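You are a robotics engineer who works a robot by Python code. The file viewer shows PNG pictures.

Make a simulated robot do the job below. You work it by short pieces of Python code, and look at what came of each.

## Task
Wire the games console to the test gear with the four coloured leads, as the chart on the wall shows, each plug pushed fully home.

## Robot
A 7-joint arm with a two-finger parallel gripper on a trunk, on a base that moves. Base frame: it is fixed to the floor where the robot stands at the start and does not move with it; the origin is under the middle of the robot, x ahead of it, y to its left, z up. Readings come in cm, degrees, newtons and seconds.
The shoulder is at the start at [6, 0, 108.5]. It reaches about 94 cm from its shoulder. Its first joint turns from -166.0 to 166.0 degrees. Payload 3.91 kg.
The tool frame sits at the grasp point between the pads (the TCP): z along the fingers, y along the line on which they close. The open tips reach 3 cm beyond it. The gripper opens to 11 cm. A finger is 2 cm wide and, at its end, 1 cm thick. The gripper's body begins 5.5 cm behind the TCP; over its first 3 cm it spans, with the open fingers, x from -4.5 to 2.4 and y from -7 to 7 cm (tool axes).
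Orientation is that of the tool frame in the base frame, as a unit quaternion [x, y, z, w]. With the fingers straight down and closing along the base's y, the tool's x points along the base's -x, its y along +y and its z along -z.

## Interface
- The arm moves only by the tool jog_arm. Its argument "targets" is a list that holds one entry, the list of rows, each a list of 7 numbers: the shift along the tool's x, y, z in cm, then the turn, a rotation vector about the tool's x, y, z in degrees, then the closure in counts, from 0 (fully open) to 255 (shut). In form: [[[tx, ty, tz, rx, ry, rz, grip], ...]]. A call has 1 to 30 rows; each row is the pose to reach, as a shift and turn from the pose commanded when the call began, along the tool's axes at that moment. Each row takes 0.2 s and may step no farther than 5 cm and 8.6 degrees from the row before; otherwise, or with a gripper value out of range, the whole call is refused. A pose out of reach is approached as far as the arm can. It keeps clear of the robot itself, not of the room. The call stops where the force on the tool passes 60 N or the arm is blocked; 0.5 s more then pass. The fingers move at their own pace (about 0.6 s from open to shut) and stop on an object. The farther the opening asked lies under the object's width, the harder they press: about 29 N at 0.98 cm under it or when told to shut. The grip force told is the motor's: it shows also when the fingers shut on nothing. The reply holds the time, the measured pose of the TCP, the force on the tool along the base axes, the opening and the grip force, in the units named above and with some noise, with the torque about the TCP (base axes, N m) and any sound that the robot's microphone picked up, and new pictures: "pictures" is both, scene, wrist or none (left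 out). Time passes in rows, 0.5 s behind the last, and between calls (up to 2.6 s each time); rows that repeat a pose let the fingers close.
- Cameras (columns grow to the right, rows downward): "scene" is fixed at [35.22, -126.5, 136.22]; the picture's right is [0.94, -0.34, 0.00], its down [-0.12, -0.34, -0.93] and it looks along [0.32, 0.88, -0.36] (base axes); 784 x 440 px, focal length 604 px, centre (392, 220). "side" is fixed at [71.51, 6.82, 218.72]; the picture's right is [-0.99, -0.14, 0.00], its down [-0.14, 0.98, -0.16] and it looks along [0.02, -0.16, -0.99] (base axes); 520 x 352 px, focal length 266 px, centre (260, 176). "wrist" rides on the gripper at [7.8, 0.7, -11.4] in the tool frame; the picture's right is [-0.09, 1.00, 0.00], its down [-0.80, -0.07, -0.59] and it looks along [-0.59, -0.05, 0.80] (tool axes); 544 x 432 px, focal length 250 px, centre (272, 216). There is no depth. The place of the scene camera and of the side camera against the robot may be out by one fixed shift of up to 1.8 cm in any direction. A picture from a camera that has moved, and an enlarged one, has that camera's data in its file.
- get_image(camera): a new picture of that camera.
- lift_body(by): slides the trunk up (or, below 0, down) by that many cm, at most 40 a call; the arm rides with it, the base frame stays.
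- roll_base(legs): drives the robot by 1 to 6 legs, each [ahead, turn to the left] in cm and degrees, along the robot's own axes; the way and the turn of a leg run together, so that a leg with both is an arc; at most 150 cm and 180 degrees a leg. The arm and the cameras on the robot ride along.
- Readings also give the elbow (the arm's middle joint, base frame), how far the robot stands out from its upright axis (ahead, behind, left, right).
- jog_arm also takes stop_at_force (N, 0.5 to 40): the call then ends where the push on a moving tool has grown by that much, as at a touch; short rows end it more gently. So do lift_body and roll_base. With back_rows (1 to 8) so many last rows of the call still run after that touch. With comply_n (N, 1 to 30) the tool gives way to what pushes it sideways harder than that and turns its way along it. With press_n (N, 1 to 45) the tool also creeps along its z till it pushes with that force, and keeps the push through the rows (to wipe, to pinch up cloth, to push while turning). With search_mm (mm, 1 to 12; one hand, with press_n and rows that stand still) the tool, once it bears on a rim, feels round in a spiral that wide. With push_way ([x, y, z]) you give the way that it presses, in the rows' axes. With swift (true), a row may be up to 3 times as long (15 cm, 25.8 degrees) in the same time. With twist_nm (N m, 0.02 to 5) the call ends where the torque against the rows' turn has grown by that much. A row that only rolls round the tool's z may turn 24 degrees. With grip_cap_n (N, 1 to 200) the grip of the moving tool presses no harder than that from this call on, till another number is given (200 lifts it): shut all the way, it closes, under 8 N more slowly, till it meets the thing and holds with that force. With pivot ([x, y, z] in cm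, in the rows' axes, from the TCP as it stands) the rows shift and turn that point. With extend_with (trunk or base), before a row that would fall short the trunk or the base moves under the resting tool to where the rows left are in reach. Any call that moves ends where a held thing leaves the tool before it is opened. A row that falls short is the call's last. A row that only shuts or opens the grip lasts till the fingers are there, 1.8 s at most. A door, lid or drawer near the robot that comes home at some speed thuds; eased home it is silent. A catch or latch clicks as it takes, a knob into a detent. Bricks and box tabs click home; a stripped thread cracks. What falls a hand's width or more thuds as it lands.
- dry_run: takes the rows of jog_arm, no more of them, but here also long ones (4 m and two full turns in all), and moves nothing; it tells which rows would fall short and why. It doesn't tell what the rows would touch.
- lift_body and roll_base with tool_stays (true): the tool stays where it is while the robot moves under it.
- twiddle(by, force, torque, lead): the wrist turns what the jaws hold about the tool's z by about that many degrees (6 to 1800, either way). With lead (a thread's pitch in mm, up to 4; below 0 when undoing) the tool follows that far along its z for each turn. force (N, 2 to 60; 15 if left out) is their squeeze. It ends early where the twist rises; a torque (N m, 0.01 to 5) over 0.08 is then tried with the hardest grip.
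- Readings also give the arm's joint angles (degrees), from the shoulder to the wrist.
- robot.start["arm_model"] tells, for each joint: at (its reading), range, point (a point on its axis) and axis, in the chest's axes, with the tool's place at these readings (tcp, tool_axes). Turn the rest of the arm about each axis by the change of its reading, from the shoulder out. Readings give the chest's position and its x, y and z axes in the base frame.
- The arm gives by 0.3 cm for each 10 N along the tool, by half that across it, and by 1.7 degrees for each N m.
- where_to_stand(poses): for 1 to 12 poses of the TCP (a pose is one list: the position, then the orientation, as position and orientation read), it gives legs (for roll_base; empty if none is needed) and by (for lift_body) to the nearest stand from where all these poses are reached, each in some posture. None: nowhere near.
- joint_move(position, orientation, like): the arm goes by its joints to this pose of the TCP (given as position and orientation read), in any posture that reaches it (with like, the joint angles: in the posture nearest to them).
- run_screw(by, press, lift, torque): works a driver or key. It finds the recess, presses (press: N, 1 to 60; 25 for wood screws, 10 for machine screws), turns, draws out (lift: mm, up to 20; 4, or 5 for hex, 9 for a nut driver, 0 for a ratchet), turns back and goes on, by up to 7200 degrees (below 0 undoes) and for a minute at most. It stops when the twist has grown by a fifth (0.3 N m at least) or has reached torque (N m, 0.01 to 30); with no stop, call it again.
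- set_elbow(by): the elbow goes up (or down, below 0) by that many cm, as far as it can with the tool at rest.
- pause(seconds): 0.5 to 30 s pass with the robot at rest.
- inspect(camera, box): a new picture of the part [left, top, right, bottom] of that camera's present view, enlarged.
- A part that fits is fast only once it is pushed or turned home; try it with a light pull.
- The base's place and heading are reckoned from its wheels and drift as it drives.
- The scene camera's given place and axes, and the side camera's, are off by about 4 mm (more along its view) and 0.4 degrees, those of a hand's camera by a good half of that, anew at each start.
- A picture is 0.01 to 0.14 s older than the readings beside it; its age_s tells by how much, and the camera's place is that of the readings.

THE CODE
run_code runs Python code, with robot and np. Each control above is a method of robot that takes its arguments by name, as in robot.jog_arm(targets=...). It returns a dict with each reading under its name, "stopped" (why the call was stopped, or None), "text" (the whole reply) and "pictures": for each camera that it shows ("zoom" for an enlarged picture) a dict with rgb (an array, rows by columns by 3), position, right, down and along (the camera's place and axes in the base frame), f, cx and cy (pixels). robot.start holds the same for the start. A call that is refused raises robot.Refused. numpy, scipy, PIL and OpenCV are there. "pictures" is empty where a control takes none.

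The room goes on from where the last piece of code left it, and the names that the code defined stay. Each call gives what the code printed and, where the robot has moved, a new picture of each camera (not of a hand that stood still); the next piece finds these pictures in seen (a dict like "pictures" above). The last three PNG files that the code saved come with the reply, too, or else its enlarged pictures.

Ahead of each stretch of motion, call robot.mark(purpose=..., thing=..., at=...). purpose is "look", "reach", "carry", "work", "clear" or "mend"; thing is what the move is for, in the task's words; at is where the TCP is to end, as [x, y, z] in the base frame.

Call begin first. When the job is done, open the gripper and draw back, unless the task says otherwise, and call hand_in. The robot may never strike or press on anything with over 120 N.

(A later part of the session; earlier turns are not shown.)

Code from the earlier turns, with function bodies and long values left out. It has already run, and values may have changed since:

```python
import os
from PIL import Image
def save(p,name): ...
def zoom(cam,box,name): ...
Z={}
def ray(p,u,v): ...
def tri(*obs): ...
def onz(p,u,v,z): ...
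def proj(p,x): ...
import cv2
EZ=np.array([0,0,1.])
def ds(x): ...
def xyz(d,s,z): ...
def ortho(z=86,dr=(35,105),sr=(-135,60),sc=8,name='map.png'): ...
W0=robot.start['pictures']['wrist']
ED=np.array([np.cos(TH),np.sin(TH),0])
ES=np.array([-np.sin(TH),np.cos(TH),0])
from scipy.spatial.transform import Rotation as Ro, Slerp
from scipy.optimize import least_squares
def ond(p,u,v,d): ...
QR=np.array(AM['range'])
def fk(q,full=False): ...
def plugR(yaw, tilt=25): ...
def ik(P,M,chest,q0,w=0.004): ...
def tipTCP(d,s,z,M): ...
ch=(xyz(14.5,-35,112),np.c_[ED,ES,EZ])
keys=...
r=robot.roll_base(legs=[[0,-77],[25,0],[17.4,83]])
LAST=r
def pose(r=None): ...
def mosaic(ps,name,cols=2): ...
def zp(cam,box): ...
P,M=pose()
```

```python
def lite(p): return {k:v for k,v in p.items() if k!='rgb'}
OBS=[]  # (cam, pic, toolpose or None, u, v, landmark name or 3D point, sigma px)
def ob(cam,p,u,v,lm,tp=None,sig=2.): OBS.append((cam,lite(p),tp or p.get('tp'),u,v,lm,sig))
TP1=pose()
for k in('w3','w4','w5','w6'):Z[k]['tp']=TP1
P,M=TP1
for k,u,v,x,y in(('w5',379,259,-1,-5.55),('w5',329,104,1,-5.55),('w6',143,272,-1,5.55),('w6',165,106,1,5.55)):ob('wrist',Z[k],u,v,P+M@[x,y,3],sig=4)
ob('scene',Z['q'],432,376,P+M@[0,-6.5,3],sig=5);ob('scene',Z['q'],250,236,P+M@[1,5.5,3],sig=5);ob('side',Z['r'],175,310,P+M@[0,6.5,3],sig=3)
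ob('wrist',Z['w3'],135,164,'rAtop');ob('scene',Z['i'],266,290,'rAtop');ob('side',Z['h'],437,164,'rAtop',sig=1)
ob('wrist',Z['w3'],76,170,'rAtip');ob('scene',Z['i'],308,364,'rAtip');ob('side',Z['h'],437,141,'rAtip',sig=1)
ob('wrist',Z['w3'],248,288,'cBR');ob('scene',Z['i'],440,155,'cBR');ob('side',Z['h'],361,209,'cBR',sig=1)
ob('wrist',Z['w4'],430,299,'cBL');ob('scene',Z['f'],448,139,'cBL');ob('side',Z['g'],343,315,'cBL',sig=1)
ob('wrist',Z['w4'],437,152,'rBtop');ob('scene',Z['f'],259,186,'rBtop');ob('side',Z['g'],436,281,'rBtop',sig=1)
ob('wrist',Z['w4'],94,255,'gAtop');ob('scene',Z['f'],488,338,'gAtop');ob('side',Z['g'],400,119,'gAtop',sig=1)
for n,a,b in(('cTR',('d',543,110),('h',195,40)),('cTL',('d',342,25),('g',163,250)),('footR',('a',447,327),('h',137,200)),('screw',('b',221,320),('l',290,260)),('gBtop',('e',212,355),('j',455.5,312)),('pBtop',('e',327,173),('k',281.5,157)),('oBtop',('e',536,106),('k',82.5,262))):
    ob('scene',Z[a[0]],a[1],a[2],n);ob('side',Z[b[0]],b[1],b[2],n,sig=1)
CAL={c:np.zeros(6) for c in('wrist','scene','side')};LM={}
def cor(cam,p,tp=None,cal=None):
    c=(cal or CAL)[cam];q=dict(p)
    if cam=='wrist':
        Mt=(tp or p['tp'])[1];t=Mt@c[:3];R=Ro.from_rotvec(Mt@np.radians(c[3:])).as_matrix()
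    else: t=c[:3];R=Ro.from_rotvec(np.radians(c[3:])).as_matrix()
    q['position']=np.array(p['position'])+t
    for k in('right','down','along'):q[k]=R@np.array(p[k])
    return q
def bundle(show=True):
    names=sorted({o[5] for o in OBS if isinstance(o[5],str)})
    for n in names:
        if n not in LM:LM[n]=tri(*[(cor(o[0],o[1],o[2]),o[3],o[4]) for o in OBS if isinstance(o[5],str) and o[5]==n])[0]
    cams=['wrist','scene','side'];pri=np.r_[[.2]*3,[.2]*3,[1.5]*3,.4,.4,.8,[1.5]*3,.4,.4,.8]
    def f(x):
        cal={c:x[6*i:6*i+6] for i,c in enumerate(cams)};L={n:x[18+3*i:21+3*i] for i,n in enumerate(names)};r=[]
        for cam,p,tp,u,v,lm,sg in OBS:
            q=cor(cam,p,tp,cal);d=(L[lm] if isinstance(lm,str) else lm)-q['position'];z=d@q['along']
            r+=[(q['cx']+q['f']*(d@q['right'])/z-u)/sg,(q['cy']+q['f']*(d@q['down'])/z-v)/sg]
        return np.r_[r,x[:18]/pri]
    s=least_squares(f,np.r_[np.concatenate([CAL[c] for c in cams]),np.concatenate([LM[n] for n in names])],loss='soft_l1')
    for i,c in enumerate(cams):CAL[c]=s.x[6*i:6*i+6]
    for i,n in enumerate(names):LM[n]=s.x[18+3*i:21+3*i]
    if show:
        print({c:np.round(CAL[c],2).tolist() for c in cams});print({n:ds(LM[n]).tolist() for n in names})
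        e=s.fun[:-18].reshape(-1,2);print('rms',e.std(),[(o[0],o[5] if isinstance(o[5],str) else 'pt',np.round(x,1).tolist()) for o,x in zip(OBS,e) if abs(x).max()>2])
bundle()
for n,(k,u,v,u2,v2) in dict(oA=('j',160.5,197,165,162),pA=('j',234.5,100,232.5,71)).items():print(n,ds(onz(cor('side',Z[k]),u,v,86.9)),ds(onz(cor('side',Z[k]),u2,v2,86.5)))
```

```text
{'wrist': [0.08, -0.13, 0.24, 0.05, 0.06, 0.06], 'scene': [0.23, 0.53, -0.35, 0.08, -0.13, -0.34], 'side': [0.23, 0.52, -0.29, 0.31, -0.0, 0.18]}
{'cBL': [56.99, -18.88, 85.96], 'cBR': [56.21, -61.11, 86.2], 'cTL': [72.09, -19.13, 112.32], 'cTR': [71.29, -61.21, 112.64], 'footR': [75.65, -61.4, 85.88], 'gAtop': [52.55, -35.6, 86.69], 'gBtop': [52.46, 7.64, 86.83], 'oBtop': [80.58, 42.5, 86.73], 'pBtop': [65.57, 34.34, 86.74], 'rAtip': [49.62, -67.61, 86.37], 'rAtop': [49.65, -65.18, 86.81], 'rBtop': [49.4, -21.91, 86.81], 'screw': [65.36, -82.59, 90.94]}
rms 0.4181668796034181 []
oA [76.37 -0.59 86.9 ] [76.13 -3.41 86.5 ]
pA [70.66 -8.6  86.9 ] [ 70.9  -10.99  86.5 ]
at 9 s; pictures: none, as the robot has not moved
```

```python
from scipy.interpolate import PchipInterpolator, CubicSpline
def cnt(w): return float(np.clip(round(255*(1-w/11.)),0,255))
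GRIP=0.
def TP(d,s,z,yaw,tilt):
    M=plugR(yaw,tilt);return tipTCP(d,s,z,M),M
def state(r=None):
    P,M=pose(r);t=P+3*M[:,2];y=M[:,1]
    yaw=np.degrees(np.arctan2(-(y@ED),y@ES));p=np.cos(np.radians(yaw))*ED+np.sin(np.radians(yaw))*ES
    return np.array([t@ED,t@ES,t[2],yaw,np.degrees(np.arctan2(M[:,2]@p,-M[2,2]))])
def rel(poses,grips):
    P0,M0=pose()
    return [[*map(float,M0.T@(P-P0)),*map(float,np.degrees(Ro.from_matrix(M0.T@M).as_rotvec())),float(g)] for (P,M),g in zip(poses,grips)]
def plan(wps,grip=None,v=3.2,w=7.0,n=None,gspan=(0,.6),hold=0):
    # wps: fingertip d,s,z,yaw,tilt ; smooth curve, eased in and out
    s0=state();s0[3]+=360*round((wps[0][3]-s0[3])/360)
    A=np.array([s0]+[list(x) for x in wps],float)
    seg=lambda B:np.maximum(np.linalg.norm(np.diff(B[:,:3],axis=0),axis=1)/v,np.linalg.norm(np.diff(B[:,3:],axis=0),axis=1)/w)+1e-6
    t=np.r_[0,np.cumsum(seg(A))];F=PchipInterpolator(t,A);tt=np.linspace(0,t[-1],400);L=np.r_[0,np.cumsum(seg(F(tt)))]
    n=n or int(np.ceil(L[-1]+2));k=np.arange(n)+.5;sp=np.minimum(1,np.minimum(k,n-k)/2.5+.08);u=np.cumsum(sp)/sp.sum()
    B=F(np.interp(u*L[-1],L,tt));g=GRIP if grip is None else grip
    G=[round(GRIP+(g-GRIP)*float(np.clip((x-gspan[0])/(gspan[1]-gspan[0]),0,1))) for x in u]
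    return [TP(*b) for b in B]+[TP(*B[-1])]*hold,G+[g]*hold
def chest(): return np.array(LAST['chest position']),np.array(LAST['chest axes']).T
def check(pl,every=4):
    q=np.array(LAST['joint angles'])
    for i,(P,M) in enumerate(pl[0]):
        q,e=ik(P,M,chest(),q)
        if i%every==0 or i==len(pl[0])-1 or e>.1:print(i,ds(P+3*M[:,2]),np.round(q),round(e,2))
    print(len(pl[0]),'rows;',robot.dry_run(targets=[rel(*pl)[:30]])['text'])
def brief(r):
    print('t',r['time_s'],'stopped',r['stopped'],'| tip',np.round(state(r),2),'roll',round(float(np.degrees(np.arcsin(pose(r)[1][2,1]))),2),'F',ds(r['wrist_force']),'T',ds(r['torque']),'w',r['gripper_width'],'g',r['grip_force'],'q',r['joint angles'],'chest z',r['chest position'][2])
    known=('time_s','position','orientation','wrist_force','torque','gripper_width','grip_force','joint angles','elbow','trunk travel','robot x','stands out','chest ')
    x=[l for l in r['text'].split('\n') if not l.startswith(known)]
    if x:print('   ',' | '.join(x))
def run(pl,**kw):
    global LAST,GRIP
    LAST=robot.jog_arm(targets=[rel(*pl)],**kw);GRIP=pl[1][-1];brief(LAST);return LAST
def look(cam,X,half=None):
    # corrected enlarged picture centred on the bench point X
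    base=robot.get_image(camera=cam)['pictures'][cam];tp=pose();u,v=proj(cor(cam,base,tp),xyz(*X))
    H,Wd=np.asarray(base['rgb']).shape[:2];half=half or Wd/12;hv=half*H/Wd
    u=np.clip(u,half,Wd-half);v=np.clip(v,hv,H-hv)
    p=zp(cam,[u-half,v-hv,u+half,v+hv]);p['tp']=tp;p['cam']=cam;return p
def C(p): return cor(p['cam'],p)
pl=plan([(52,-25,117,-40,12),(71,-1,102,-85,23),(76.4,0.6,91.5,-95,25)],grip=cnt(3.6),v=4,w=7.5)
check(pl)
```

```text
0 [ 36.6  -61.31 119.12] [ 10. -18. -36. 116. -10.  79. -42.] 0.0
4 [ 41.32 -47.36 118.8 ] [ 11. -27. -11. 126.  -5.  77.  -8.] 0.0
8 [ 47.8  -32.77 117.82] [ 11. -24.  17. 125.   2.  70.  32.] 0.0
12 [ 55.6  -19.   115.62] [  9.  -2.  45. 111. -14.  69.  87.] 0.0
16 [ 64.09  -7.01 109.39] [-18.  30.  38.  85. -35.  83. 130.] 0.0
20 [73.15 -0.13 98.59] [-32.  60.  29.  48. -40.  96. 142.] 0.0
23 [76.4  0.6 91.5] [-36.  76.  26.  25. -42. 101. 139.] 0.0
24 rows; every row is in reach
at 9 s; pictures: scene, wrist, side
```

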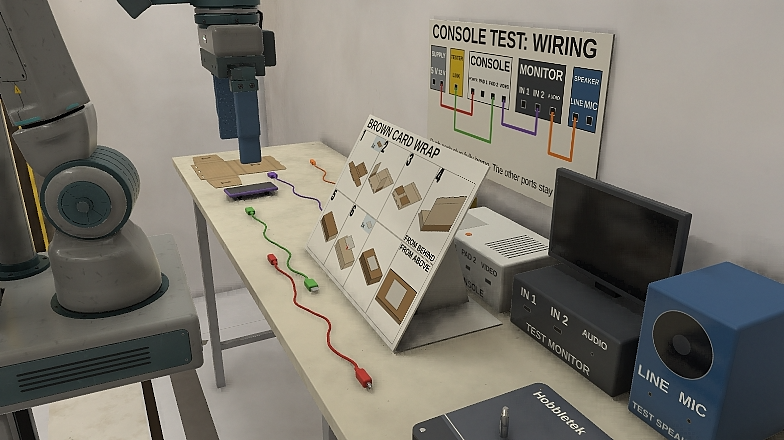

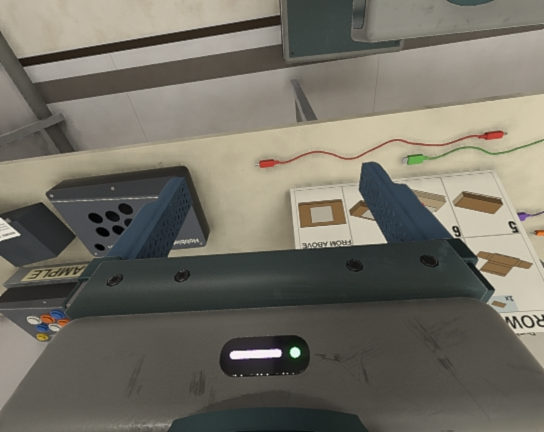

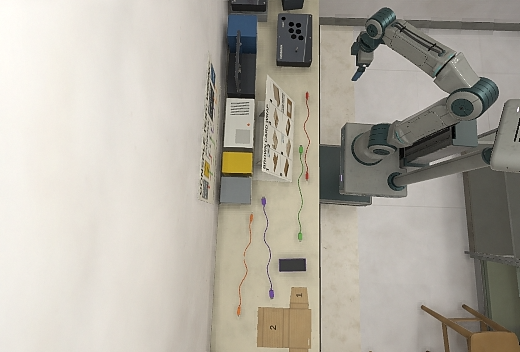

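```python
def mark(purpose,thing,wp): robot.mark(purpose=purpose,thing=thing,at=[round(float(x),1) for x in TP(*wp)[0]])
mark('reach','orange lead',(76.4,-0.1,86.2,-95,23))
run(plan([(52,-25,117,-40,12),(70,-2,102,-85,21),(76.4,-0.1,90.2,-95,23)],grip=cnt(3.6),v=4,w=7.5))
a=look('wrist',(76.4,-0.6,87.5),70);save(a,'a.png')
```

```text
t 15.2 stopped None | tip [ 76.27   0.    90.11 -94.92  23.1 ] roll 0.03 F [0.13 0.29 0.1 ] T [ 0.03  0.04 -0.01] w 3.57 g 0.0 q [-33.3, 74.0, 28.6, 32.0, -42.2, 95.8, 141.9] chest z 108.61
    joints allow a turn about the tool's z of: [30.0, -320.0]
at 15 s; pictures: scene, wrist, side, a.png
```

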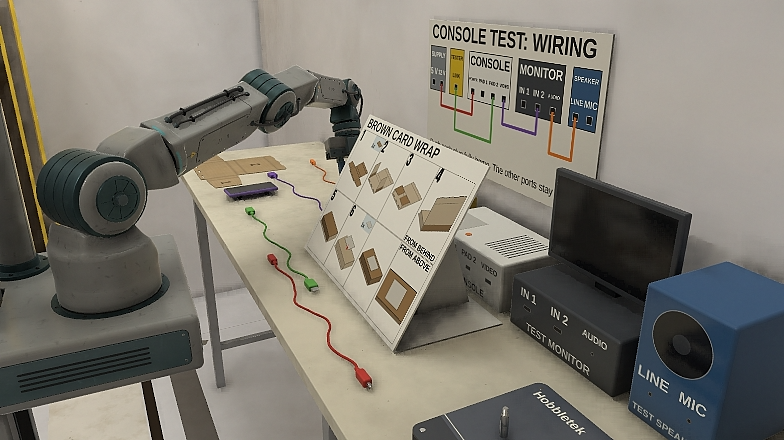

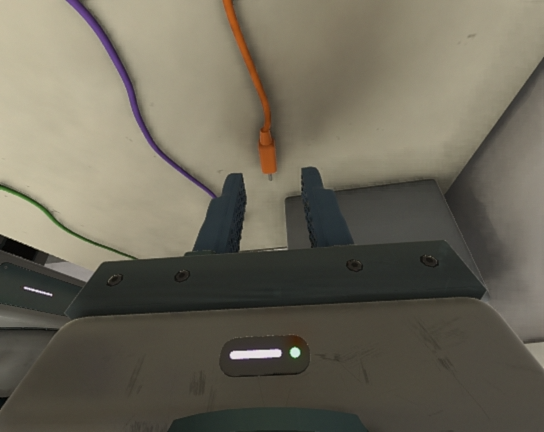

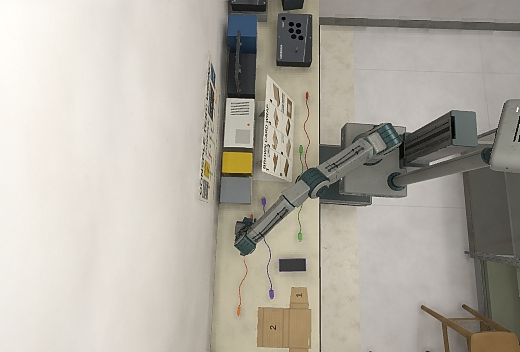

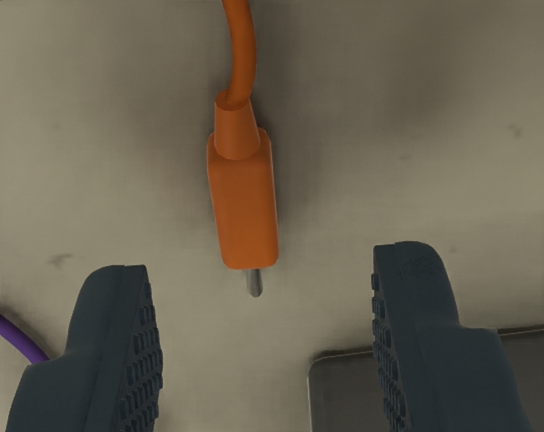

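```python
ob('wrist',a,256,295,'oAtip');ob('side',Z['j'],165,162,'oAtip',sig=1)
P,M=pose()
ob('wrist',a,146,265,P+M@[1,-1.82,3],sig=3);ob('wrist',a,374,246,P+M@[1,1.82,3],sig=3)
bundle()
for z in(86.1,86.3):
    print(z,'tip',ds(onz(C(a),256,295,z)),'relief end',ds(onz(C(a),232,101,z)),'front top',ds(onz(C(a),250,268,z+.5)),'sides',ds(onz(C(a),215,215,z+.45)),ds(onz(C(a),276,210,z+.45)),'rear bottom',ds(onz(C(a),237,128,z-.5)))
print('supply bottom',ds(onz(C(a),340,355,85.7)))
Wc=cor('wrist',seen['wrist'],pose());print('wall/bench',ds(onz(Wc,500,115,85.7)))
```

```text
{'wrist': [0.08, -0.12, 0.25, 0.05, 0.09, 0.02], 'scene': [0.45, 1.08, -0.62, 0.19, -0.1, -0.2], 'side': [-0.06, 0.19, -1.34, 0.21, 0.09, 0.33]}
{'cBL': [56.66, -19.24, 86.36], 'cBR': [55.98, -61.08, 86.54], 'cTL': [71.64, -19.39, 112.45], 'cTR': [70.96, -61.1, 112.68], 'footR': [75.24, -61.31, 86.2], 'gAtop': [52.3, -35.8, 87.05], 'gBtop': [52.11, 6.99, 87.28], 'oAtip': [75.54, -3.87, 86.63], 'oBtop': [79.82, 41.47, 87.27], 'pBtop': [65.01, 33.39, 87.26], 'rAtip': [49.47, -67.54, 86.71], 'rAtop': [49.49, -65.14, 87.14], 'rBtop': [49.16, -22.25, 87.21], 'screw': [65.1, -82.35, 91.2]}
rms 0.4223933952474589 [('wrist', 'cBL', [-0.4, -2.3])]
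86.1 tip [75.44 -4.52 86.1 ] relief end [75.97  0.97 86.1 ] front top [75.56 -2.98 86.6 ] sides [75.16 -1.33 86.55] [76.37 -1.44 86.55] rear bottom [75.86 -0.09 85.6 ]
86.3 tip [75.48 -4.27 86.3 ] relief end [76.    1.14 86.3 ] front top [75.6  -2.76 86.8 ] sides [75.2  -1.13 86.75] [76.39 -1.23 86.75] rear bottom [75.89  0.09 85.8 ]
supply bottom [77.06 -7.86 85.7 ]
wall/bench [92.1  -1.27 85.7 ]
at 15 s; pictures: none, as the robot has not moved
```

```python
def cat(*pls): return sum([p[0] for p in pls],[]),sum([p[1] for p in pls],[])
def line(a,b,n,g=None):
    a=np.array(a,float);b=np.array(b,float);return [TP(*(a+(b-a)*(i+1)/n)) for i in range(n)],[GRIP if g is None else g]*n
w1=(75.8,-0.9,87.0,-95.5,23);w2=(75.8,-0.9,85.8,-95.5,23)
run(cat(plan([w1],v=1),line(w1,w2,10)),stop_at_force=3)
a=look('wrist',(75.8,-1,86.6));save(a,'a.png')
```

```text
t 18.7 stopped stopped in row 13: the force on the tool changed by as much as was asked; the commanded pose now lies on the row's line, as far along as the tool got | tip [ 76.17  -1.07  86.36 -95.51  23.08] roll -0.02 F [-0.74 -1.33  2.  ] T [-0.08  0.05  0.02] w 3.57 g 0.2 q [-31.6, 73.9, 27.7, 39.0, -41.7, 90.1, 145.0] chest z 108.61
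    joints allow a turn about the tool's z of: [30.0, -320.0] | stopped in row 13: the force on the tool changed by as much as was asked; the commanded pose now lies on the row's line, as far along as the tool got
at 19 s; pictures: scene, wrist, side, a.png
```

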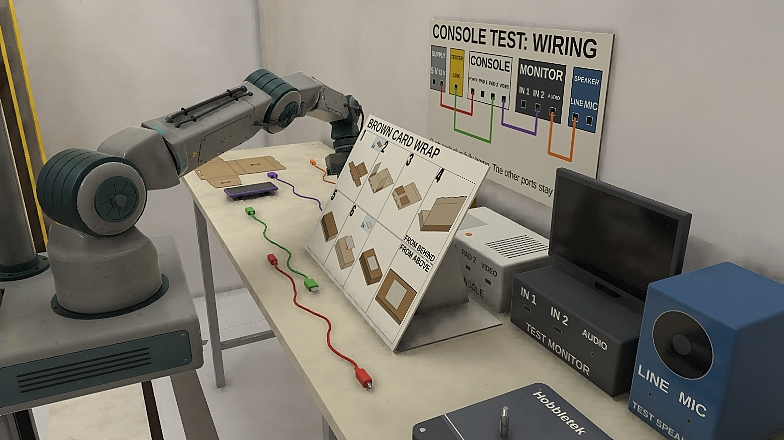

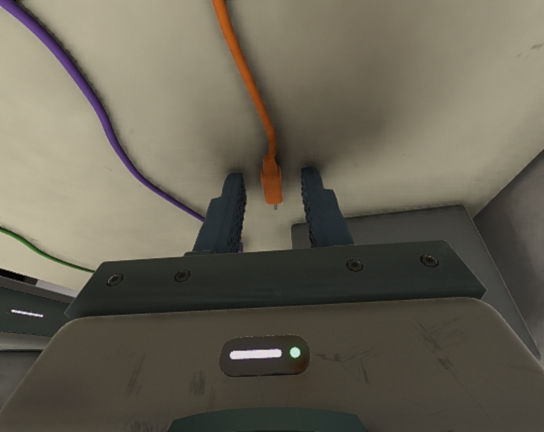

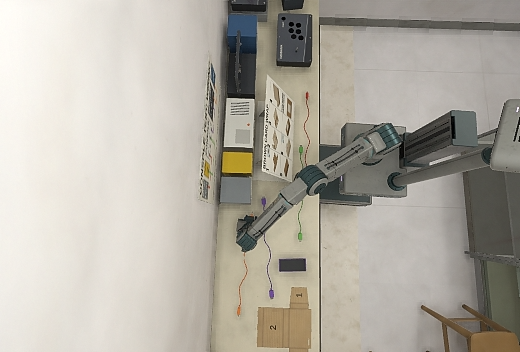

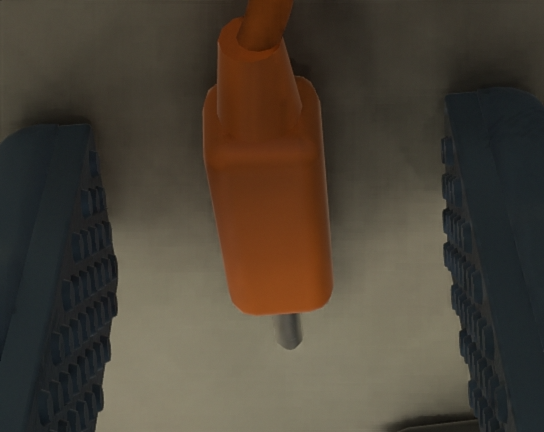

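```python
print(LAST['text'])
for i in range(6):
    r=robot.get_image(camera='wrist');p=r['pictures']['wrist'];print(ds(p['position']),p['along'],[k for k in r if k not in('pictures',)])
P,M=pose();print(ds(P+M@[7.8,.7,-11.4]), M.T@(p['position']-P),M.T@p['right'],M.T@p['down'],M.T@p['along'])
cp,cR=chest();p_,m_=fk(np.array(LAST['joint angles']));print(ds(cp+cR@p_),ds(P))
p_,m_=fk(np.array([-33.3, 74.0, 28.6, 32.0, -42.2, 95.8, 141.9]));print(ds(cp+cR@(p_+3*m_[:,2])))
p_,m_=fk(np.array(LAST['joint angles']));print(ds(cp+cR@(p_+3*m_[:,2])))
```

```text
time_s: 18.7
position: [75.86, 8.07, 89.12]
orientation: [0.69, 0.696, -0.141, 0.142]
wrist_force: [-0.6, -1.4, 2.0]
torque: [-0.08, 0.04, 0.02]
gripper_width: 3.57
grip_force: 0.2
joint angles: [-31.6, 73.9, 27.7, 39.0, -41.7, 90.1, 145.0]
elbow: [53.65, -10.2, 115.71]
joints allow a turn about the tool's z of: [30.0, -320.0]
trunk travel left (down, up): [-52.9, 8.1]
robot x, y, heading: [18.4, -33.7, 3.8]
stands out: [65.9, 25.8, 52.5, 25.8]
chest position: [18.37, -33.68, 108.61]
chest axes: [[0.9978, 0.0661, 0.0014], [-0.0661, 0.9978, 0.0], [-0.0014, 0.0, 1.0]]
stopped in row 13: the force on the tool changed by as much as was asked; the commanded pose now lies on the row's line, as far along as the tool got
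[77.83 11.68 96.57] [-0.0442 -0.8594 -0.5094] ['stopped', 'text', 'taken']
[77.83 11.68 96.57] [-0.0442 -0.8594 -0.5094] ['stopped', 'text', 'taken']
[77.83 11.68 96.57] [-0.0442 -0.8594 -0.5094] ['stopped', 'text', 'taken']
[77.83 11.68 96.57] [-0.0442 -0.8594 -0.5094] ['stopped', 'text', 'taken']
[77.83 11.68 96.57] [-0.0442 -0.8594 -0.5094] ['stopped', 'text', 'taken']
[77.83 11.68 96.57] [-0.0442 -0.8594 -0.5094] ['stopped', 'text', 'taken']
[78.1  11.62 96.55] [  7.82151625   0.41804508 -11.43137883] [-8.78266876e-02  9.96134335e-01 -8.48349976e-04] [-0.80219026 -0.07131601 -0.5927463 ] [-0.59052726 -0.05142536  0.80538397]
[76.56  0.23 88.8 ] [76.29  0.1  89.12]
[7.686e+01 3.000e-02 8.981e+01]
[76.43 -0.93 86.04]
at 19 s; pictures: none, as the robot has not moved
```

```python
L=[(W0,pose(robot.start)),(Z['w3'],TP1),(OBS[-1][1],OBS[-1][2]),(p,pose())]
RC=[]
for q,(P,M) in L:
    Rc=np.c_[q['right'],q['down'],q['along']];RC.append(M.T@Rc)
    print(np.round(M.T@(q['position']-P),2),np.round(np.degrees(Ro.from_matrix(M.T@Rc).as_rotvec()),2))
RCAM=Ro.from_matrix(np.array(RC)).mean().as_matrix();TCAM=np.array([7.8,.7,-11.4])
def campose(q):
    M=Ro.from_matrix(np.c_[q['right'],q['down'],q['along']]).as_matrix()@RCAM.T;return np.array(q['position'])-M@TCAM,M
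for q,_ in L:
    P,M=campose(q);print(ds(P+3*M[:,2]))
print(seen['wrist']['position'],a['position'],p['position'])
```

```text
[  7.82   0.73 -11.34] [-27.54 -30.08  91.57]
[  7.84   0.78 -11.46] [-27.72 -30.21  91.53]
[  7.72   0.79 -11.34] [-27.36 -30.17  91.55]
[  7.82   0.42 -11.43] [-27.55 -30.01  91.53]
[ 19.55 -28.28 119.  ]
[ 36.3  -62.29 119.2 ]
[ 7.632e+01 -9.000e-02  9.007e+01]
[75.92 -1.01 86.37]
[76.18 19.75 96.57] [76.18 19.75 96.57] [76.18 19.75 96.57]
at 19 s; pictures: none, as the robot has not moved
```

```python
np.set_printoptions(suppress=True,precision=2)
CUR=campose(p)
def pose(r=None): return CUR
def refresh():
    global CUR
    CUR=campose(robot.get_image(camera='wrist')['pictures']['wrist'])
def run(pl,**kw):
    global LAST,GRIP,CUR
    LAST=robot.jog_arm(targets=[rel(*pl)],pictures='wrist',**kw);GRIP=pl[1][-1];CUR=campose(LAST['pictures']['wrist']);brief(LAST);return LAST
def brief(r):
    print('t',r['time_s'],'| tip',state(),'roll',round(float(np.degrees(np.arcsin(pose()[1][2,1]))),2),'F',ds(r['wrist_force']),'T',ds(r['torque']),'w',r['gripper_width'],'g',r['grip_force'],'q',r['joint angles'],'chest z',r['chest position'][2])
    known=('time_s','position','orientation','wrist_force','torque','gripper_width','grip_force','joint','elbow','trunk travel','robot x','stands out','chest ')
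    x=[l for l in r['text'].split('\n') if not l.startswith(known)]
    if x:print('   ',' | '.join(x))
s=state()+[0,0,.1,0,0]
run(line(s,s,1,255))
a=look('wrist',(75.9,-1.5,86.6));save(a,'a.png')
OG=a
for u,v in((291,346),):pass
pl=plan([(75,-1,97,-85,26),(75,-1,116,-35,42),(73,-3,137,10,50)],v=3,w=7);check(pl)
```

```text
t 19.2 | tip [ 75.92  -1.05  86.45 -95.41  23.18] roll 0.05 F [-0.06  0.41 -0.6 ] T [-0.02  0.02  0.04] w 1.09 g 29.0 q [-31.7, 73.8, 27.6, 39.0, -41.7, 90.2, 145.1] chest z 108.61
0 [75.83 -1.04 87.26] [-31.  71.  28.  43. -42.  89. 146.] 0.0
4 [75.   -1.   97.93] [-32.  61.  29.  46. -44.  96. 136.] 0.0
8 [ 75.    -1.   107.75] [-34.  50.  29.  55. -54.  95. 116.] 0.0
12 [ 74.99  -1.01 117.01] [-31.  37.  33.  69. -62.  84.  98.] 0.0
16 [ 74.1   -1.9  128.53] [-20.  22.  40.  77. -59.  68.  74.] 0.0
20 [ 73.  -3. 137.] [ -7.  14.  46.  74. -45.  59.  48.] 0.0
21 rows; every row is in reach
at 19 s; pictures: scene, wrist, side, a.png
```

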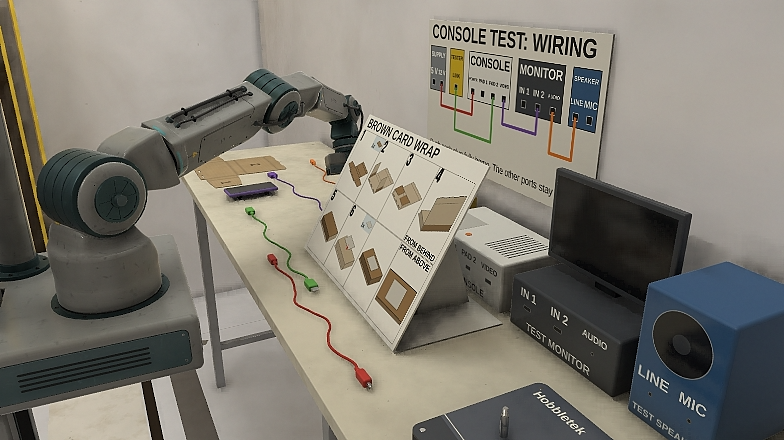

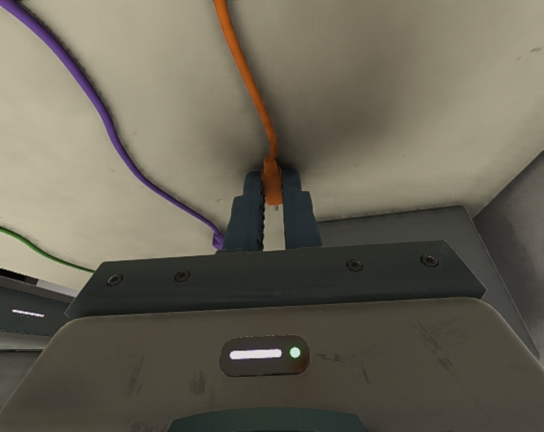

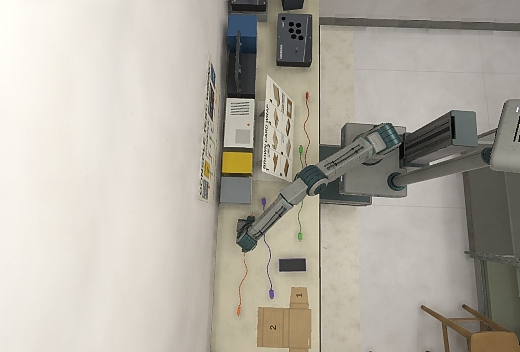

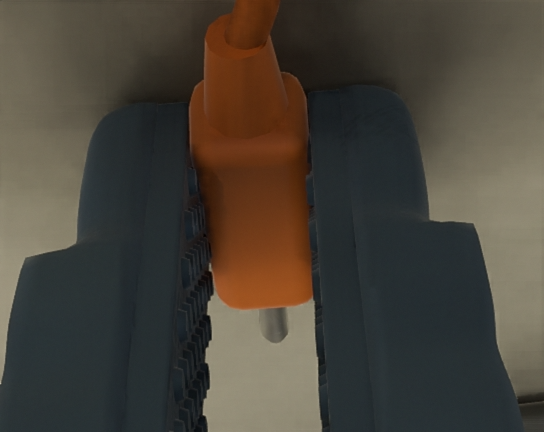

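```python
mark('carry','orange lead',(72,-88,90.7,0,23))
run(plan([(75.5,-1,97,-85,26),(76,-1,116,-40,38),(74,-1,139,5,45)],v=2.6,w=7))
a=look('wrist',state()[:3]);save(a,'a.png')
```

```text
t 24.3 | tip [ 74.18  -1.31 138.98   4.88  44.78] roll 0.2 F [-0.47 -0.65 -0.1 ] T [0.   0.01 0.04] w 1.09 g 29.2 q [-18.0, 24.7, 46.0, 54.6, -51.2, 76.1, 47.9] chest z 108.6
at 26 s; pictures: scene, wrist, side, a.png
```

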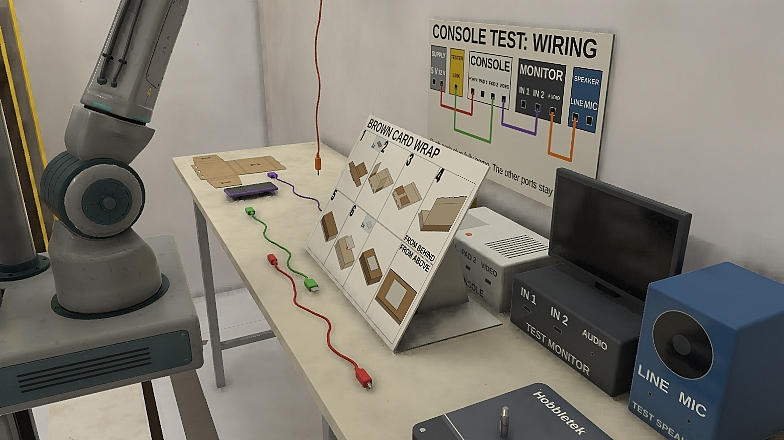

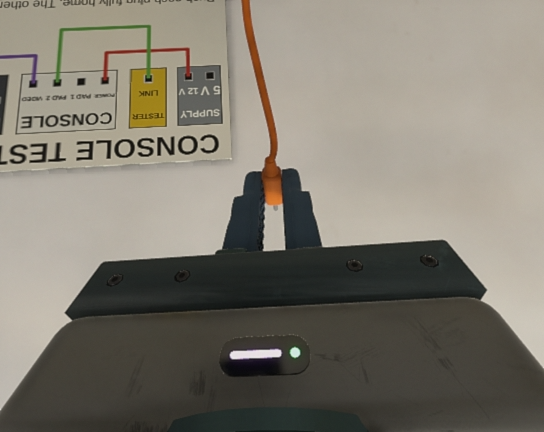

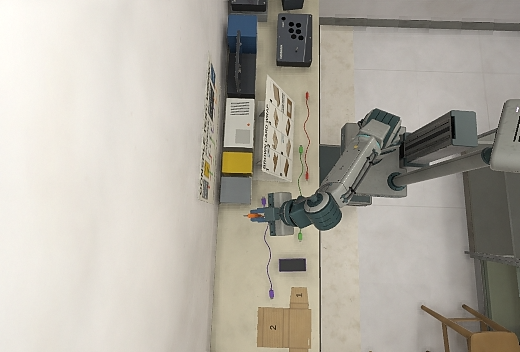

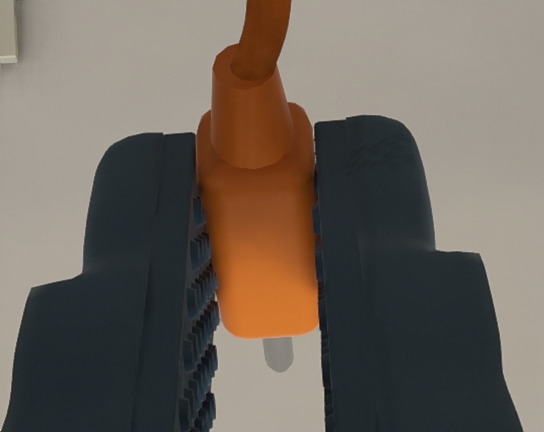

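```python
def ons(p,u,v,s):
    o,r=ray(p,u,v);return ds(o+r*(s-o@ES)/(r@ES))
print(ons(cor('scene',seen['scene']),318,175,-1.5))
pl=plan([(60,-9,140,10,42),(57,-35,140,0,40),(59,-62,139,-12,38),(69,-71,135,-10,35)],v=3.1,w=7);check(pl)
```

```text
[66.39 -1.5  95.93]
0 [ 73.36  -1.51 139.04] [-17.  22.  47.  58. -50.  76.  48.] 0.0
4 [ 63.1   -5.63 139.82] [ -3.   1.  46.  78. -28.  68.  41.] 0.0
8 [ 58.38 -16.25 140.  ] [ -3. -16.  26.  91.  -7.  64.  21.] 0.0
12 [ 57.19 -28.28 140.  ] [ -3. -23.   9.  97.  -1.  65.   8.] 0.0
16 [ 57.07 -40.37 139.96] [ -1. -23.  -6.  97.   0.  66.  -4.] 0.0
20 [ 57.75 -52.44 139.61] [  0. -18. -20.  93.   4.  66. -15.] 0.0
24 [ 59.96 -64.18 138.59] [  4.  -4. -37.  81.  18.  69. -33.] 0.0
28 [ 68.3  -70.61 135.28] [ 15.  17. -38.  65.  34.  75. -43.] 0.0
29 [ 69. -71. 135.] [ 16.  18. -38.  63.  35.  76. -43.] 0.0
30 rows; every row is in reach
at 28 s; pictures: scene, wrist, side
```

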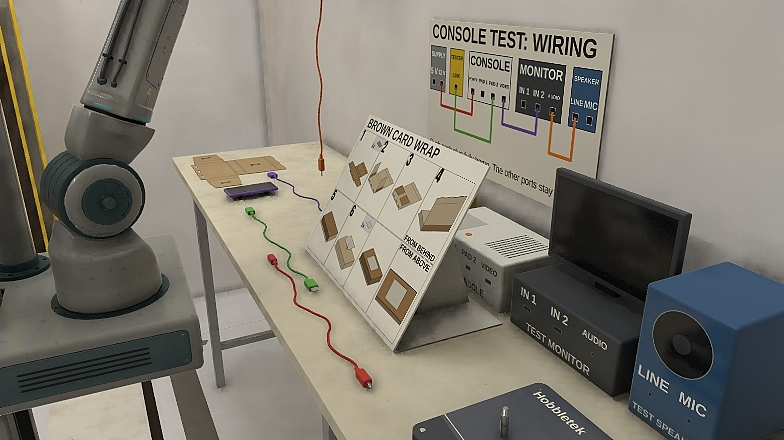

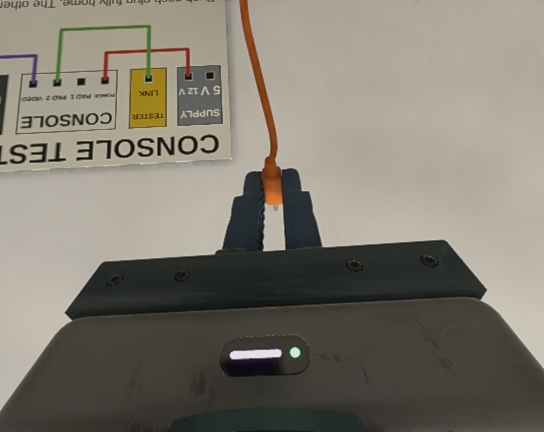

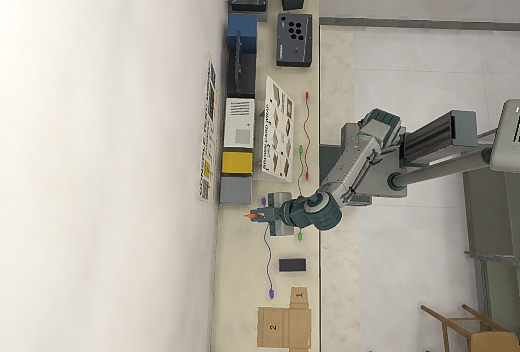

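```python
run(plan([(63,-11,138.5,5,40),(60,-35,138,0,36),(63,-61,136,-5,33),(73,-72,131.5,-5,30)],v=3.0,w=7))
for i in range(1):
    a=look('scene',(65,-71,93),110);b=look('side',(65,-71,90),50)
save(a,'a.png');save(b,'b.png')
```

```text
t 34.0 | tip [ 73.03 -72.01 131.27  -4.81  30.33] roll 0.06 F [-0.03 -0.3  -0.2 ] T [ 0.01 -0.02  0.01] w 1.09 g 28.9 q [26.3, 27.4, -23.6, 52.6, 31.1, 79.3, -42.2] chest z 108.6
at 36 s; pictures: scene, wrist, side, a.png, b.png
```

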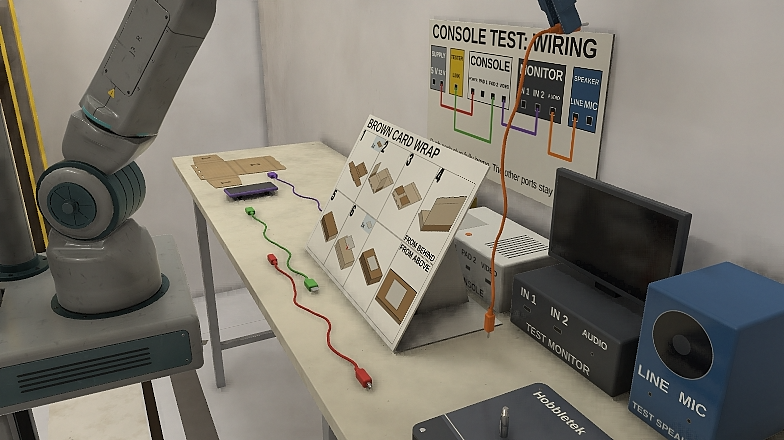

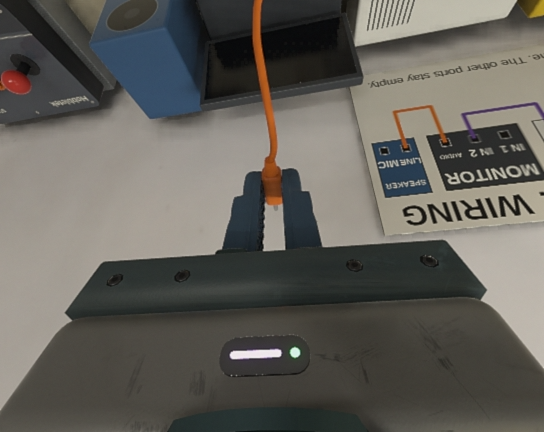

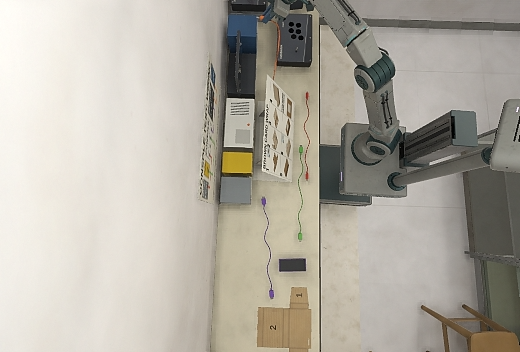

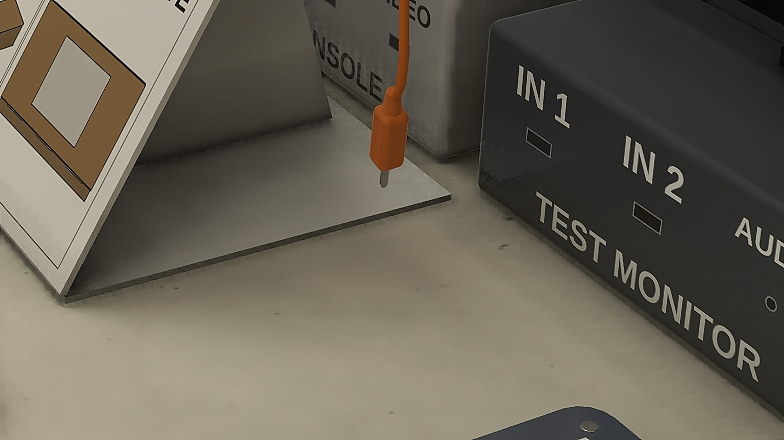

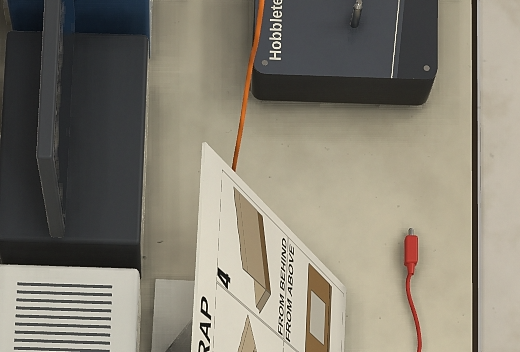

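```python
print(ons(C(a),384,186,-71.3))
for n,(u,v) in dict(PAD2=(52,41),VIDEO=(99,74),IN2=(260,184),AUDIO=(340,241),LINE=(473,333)).items():print(n,ond(cor('scene',Z['b']),u,v,76.6))
pl=plan([(73,-71.5,126,-5,28),(68,-71.5,117,-5,25),(65,-74,107,-12,23),(68,-83,97.5,-14,23),(71.5,-88,90.9,0,23)],v=2.0,w=6)
print(len(pl[0]));run(pl)
a=look('scene',(75.5,-88,90.8));b=look('wrist',(75,-88,90.8));save(a,'a.png');save(b,'b.png')
```

```text
[ 64.25 -71.3   94.79]
PAD2 [ 76.6  -48.88  90.43]
VIDEO [ 76.6  -55.    90.42]
IN2 [ 76.6  -72.06  90.6 ]
AUDIO [ 76.6  -78.86  90.53]
LINE [ 76.6  -88.35  90.59]
27
t 45.2 | tip [ 71.14 -87.86  90.89  -0.17  22.64] roll 0.01 F [ 0.21  0.08 -0.1 ] T [ 0.01  0.01 -0.01] w 1.09 g 29.4 q [43.1, 58.0, -12.7, 61.1, 36.4, 52.2, -71.1] chest z 108.67
at 45 s; pictures: scene, wrist, side, a.png, b.png
```

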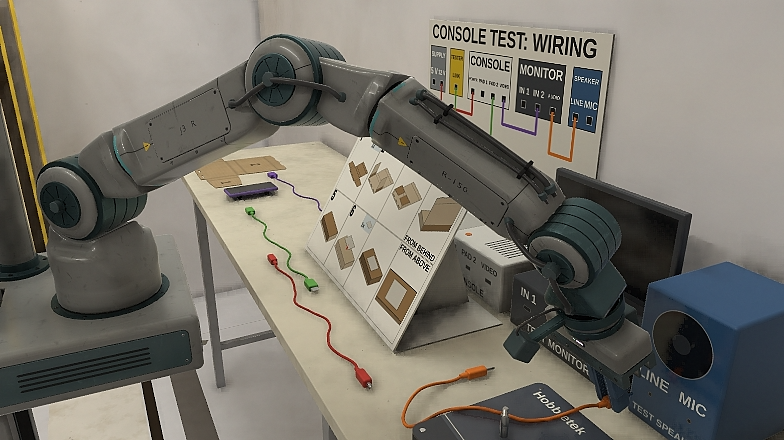

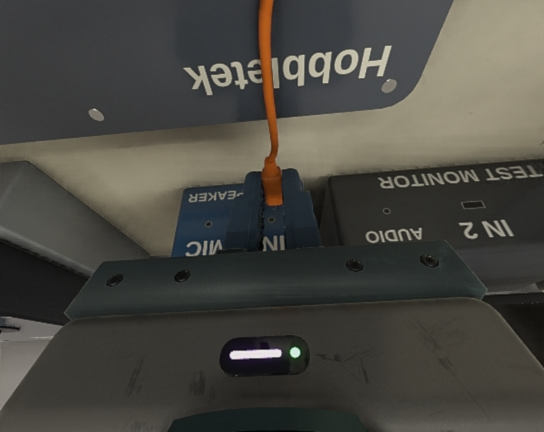

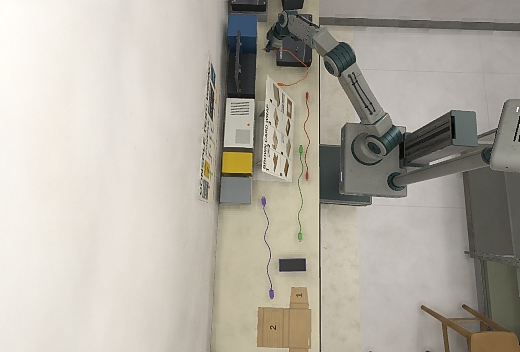

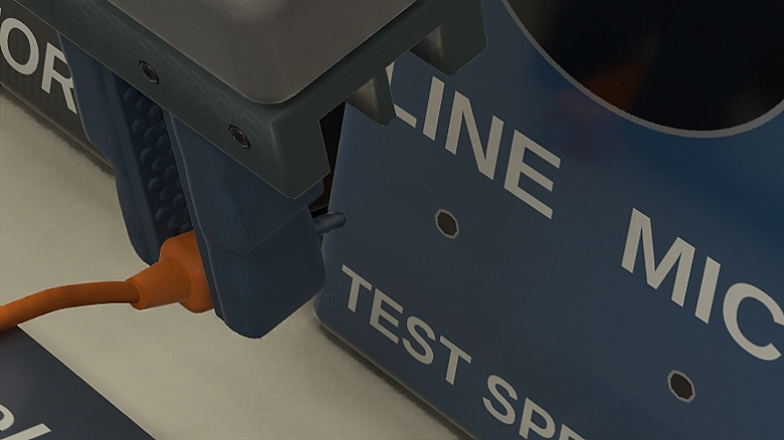

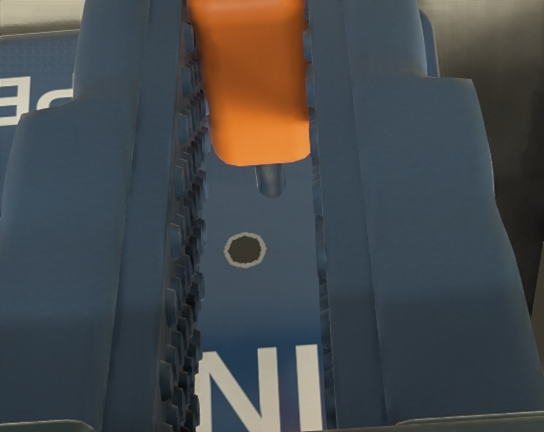

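```python
A1,B1=a,b
c=look('wrist',(76.6,-78.8,90.6));d=look('wrist',(76.6,-72,90.6));e=look('wrist',(76.6,-93.8,90.6));f=look('wrist',(65.1,-82.35,91.2))
mosaic([c,d,e,f],'a.png')
t,e1=tri((C(A1),338,219),(C(B1),271,184));pt,e2=tri((C(A1),447,223),(C(B1),245,250));print(ds(t),e1,ds(pt),e2,ds(pt-t))
```

```text
[ 74.03 -87.91  91.07] [0.13, 0.13] [ 76.55 -88.44  90.5 ] [0.12, 0.12] [ 2.52 -0.53 -0.57]
at 45 s; pictures: a.png
```

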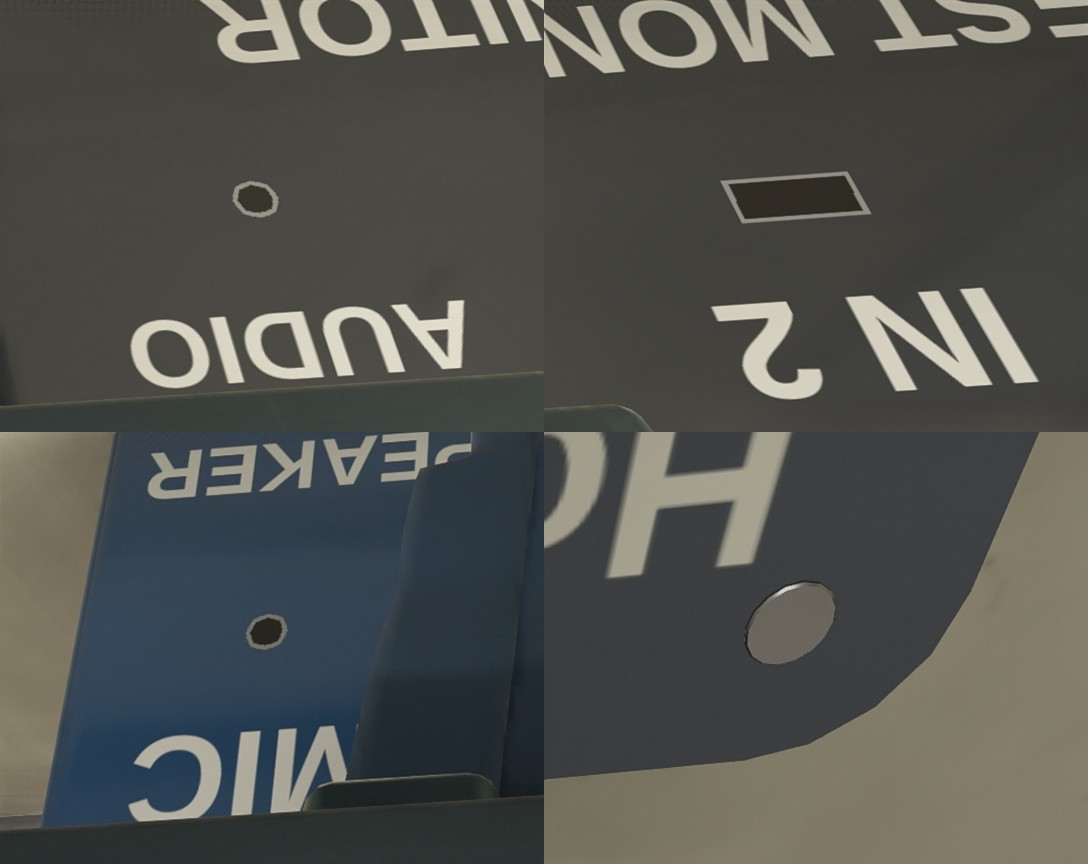

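```python
ob('wrist',B1,245,250,'LINE');ob('scene',A1,447,223,'LINE');ob('wrist',e,266.5,200,'MIC');ob('scene',A1,681,386,'MIC')
ob('wrist',c,256,199,'AUDIO');ob('scene',Z['b'],340,241,'AUDIO',sig=1);ob('wrist',d,252,197,'IN2');ob('scene',Z['b'],260,184,'IN2',sig=1)
ob('wrist',f,247,191,'screw',sig=4);ob('wrist',B1,271,184,'t1');ob('scene',A1,338,219,'t1')
bundle()
dl=ds(LM['LINE']-LM['t1']);print(dl)
s=state();w=np.r_[s[:3]+dl-[.17+.35,0,0],0,23.1]
run(plan([w],v=1))
a=look('scene',(75.5,-88,90.8));b=look('wrist',(76,-88.4,90.6));save(a,'a.png');save(b,'b.png')
```

```text
{'wrist': [0.03, -0.12, 0.21, 0.06, 0.29, 0.03], 'scene': [0.44, 0.81, -0.55, 0.19, 0.12, -0.25], 'side': [0.22, 0.19, -1.11, 0.28, 0.2, 0.3]}
{'AUDIO': [76.67, -78.91, 90.24], 'IN2': [76.86, -71.89, 90.13], 'LINE': [76.69, -88.48, 90.26], 'MIC': [76.68, -93.92, 90.27], 'cBL': [56.63, -19.13, 86.19], 'cBR': [55.93, -61.09, 86.33], 'cTL': [71.71, -19.34, 112.32], 'cTR': [71.01, -61.17, 112.52], 'footR': [75.24, -61.35, 85.93], 'gAtop': [52.26, -35.74, 86.89], 'gBtop': [52.09, 7.18, 87.15], 'oAtip': [75.56, -3.72, 86.73], 'oBtop': [79.91, 41.78, 87.05], 'pBtop': [65.05, 33.67, 87.09], 'rAtip': [49.39, -67.56, 86.51], 'rAtop': [49.42, -65.15, 86.95], 'rBtop': [49.1, -22.14, 87.06], 'screw': [65.07, -82.45, 90.95], 't1': [74.18, -87.95, 90.82]}
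rms 0.38327167705434095 [('wrist', 'cBL', [-0.4, -2.1])]
[ 2.51 -0.53 -0.56]
t 46.5 | tip [ 73.36 -88.26  90.44  -0.07  23.22] roll -0.17 F [ 0.59 -0.16 -0.1 ] T [ 0.03  0.04 -0.02] w 1.09 g 29.1 q [42.6, 61.3, -12.8, 55.2, 36.1, 53.7, -68.6] chest z 108.67
at 47 s; pictures: scene, wrist, side, a.png, b.png
```

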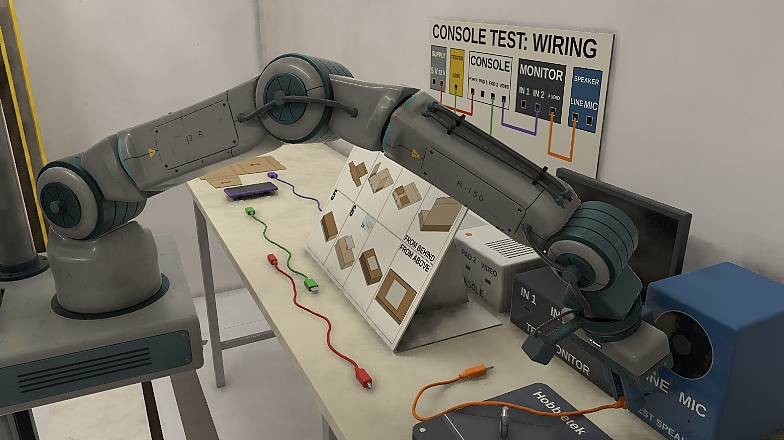

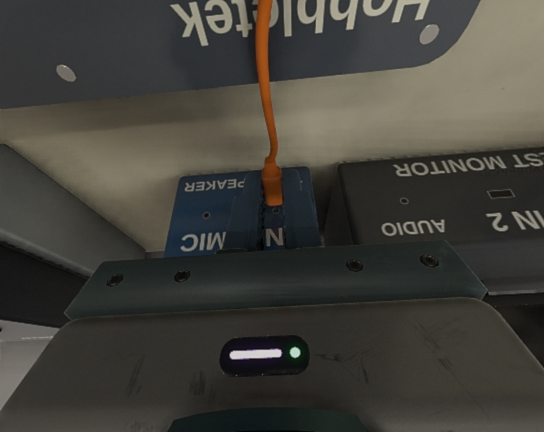

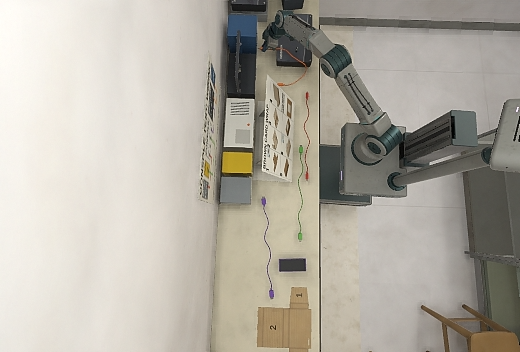

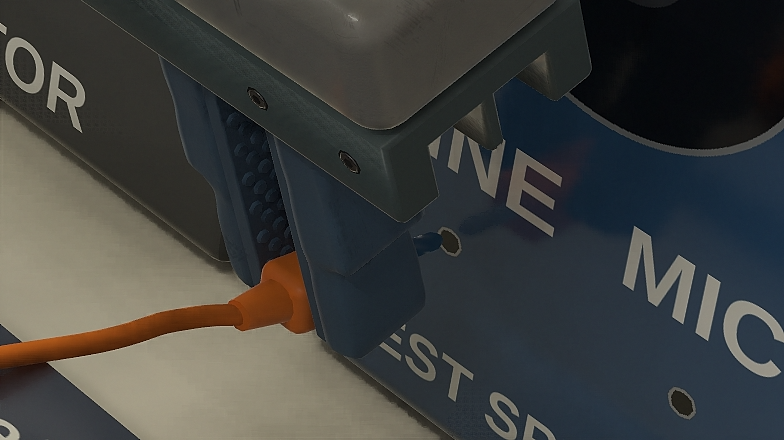

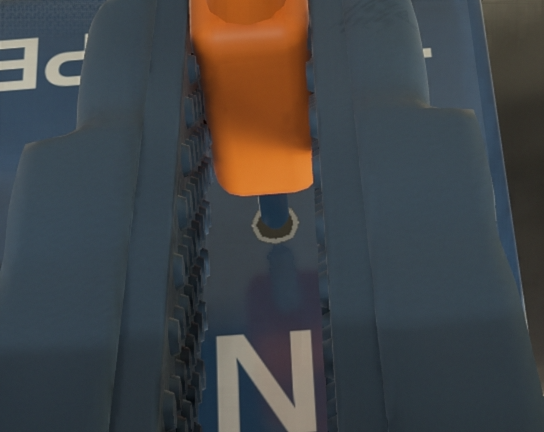

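```python
def crop(p,u,v,h=50,k=6):
    im=np.asarray(p['rgb']).astype('uint8');u=int(u);v=int(v)
    im=cv2.copyMakeBorder(im,h,h,h,h,cv2.BORDER_CONSTANT)[v:v+2*h,u:u+2*h].astype(float)
    lo,hi=np.percentile(im,[0.5,98]);im=(np.clip((im-lo)/(hi-lo),0,1)**.7*255).astype('uint8')
    im=np.ascontiguousarray(cv2.resize(im,None,fx=k,fy=k,interpolation=cv2.INTER_CUBIC))
    st=10 if h<=50 else 20
    for x in range((u-h)//st*st+st,u+h,st):X=(x-u+h)*k;cv2.line(im,(X,0),(X,8),(255,255,0),1);cv2.putText(im,str(x),(X-12,20),0,.4,(255,255,0),1)
    for y in range((v-h)//st*st+st,v+h,st):Y=(y-v+h)*k;cv2.line(im,(0,Y),(8,Y),(255,255,0),1);cv2.putText(im,str(y),(10,Y+4),0,.4,(255,255,0),1)
    return im
mosaic([crop(a,440,240),crop(b,275,220)],'a.png')
for q in(B1,b,seen['wrist']):
    P,M=campose(q);print(ds(P+3*M[:,2]))
t,e1=tri((C(a),434,241),(C(b),274,214));pt,e2=tri((C(a),448,241.5),(C(b),275,225));print(ds(t),e1,ds(pt),e2,ds(pt-t))
```

```text
[ 71.12 -87.83  90.93]
[ 73.36 -88.26  90.44]
[ 73.36 -88.26  90.44]
[ 76.37 -88.38  90.33] [0.04, 0.04] [ 76.78 -88.4   90.22] [0.06, 0.06] [ 0.41 -0.02 -0.11]
at 47 s; pictures: a.png
```

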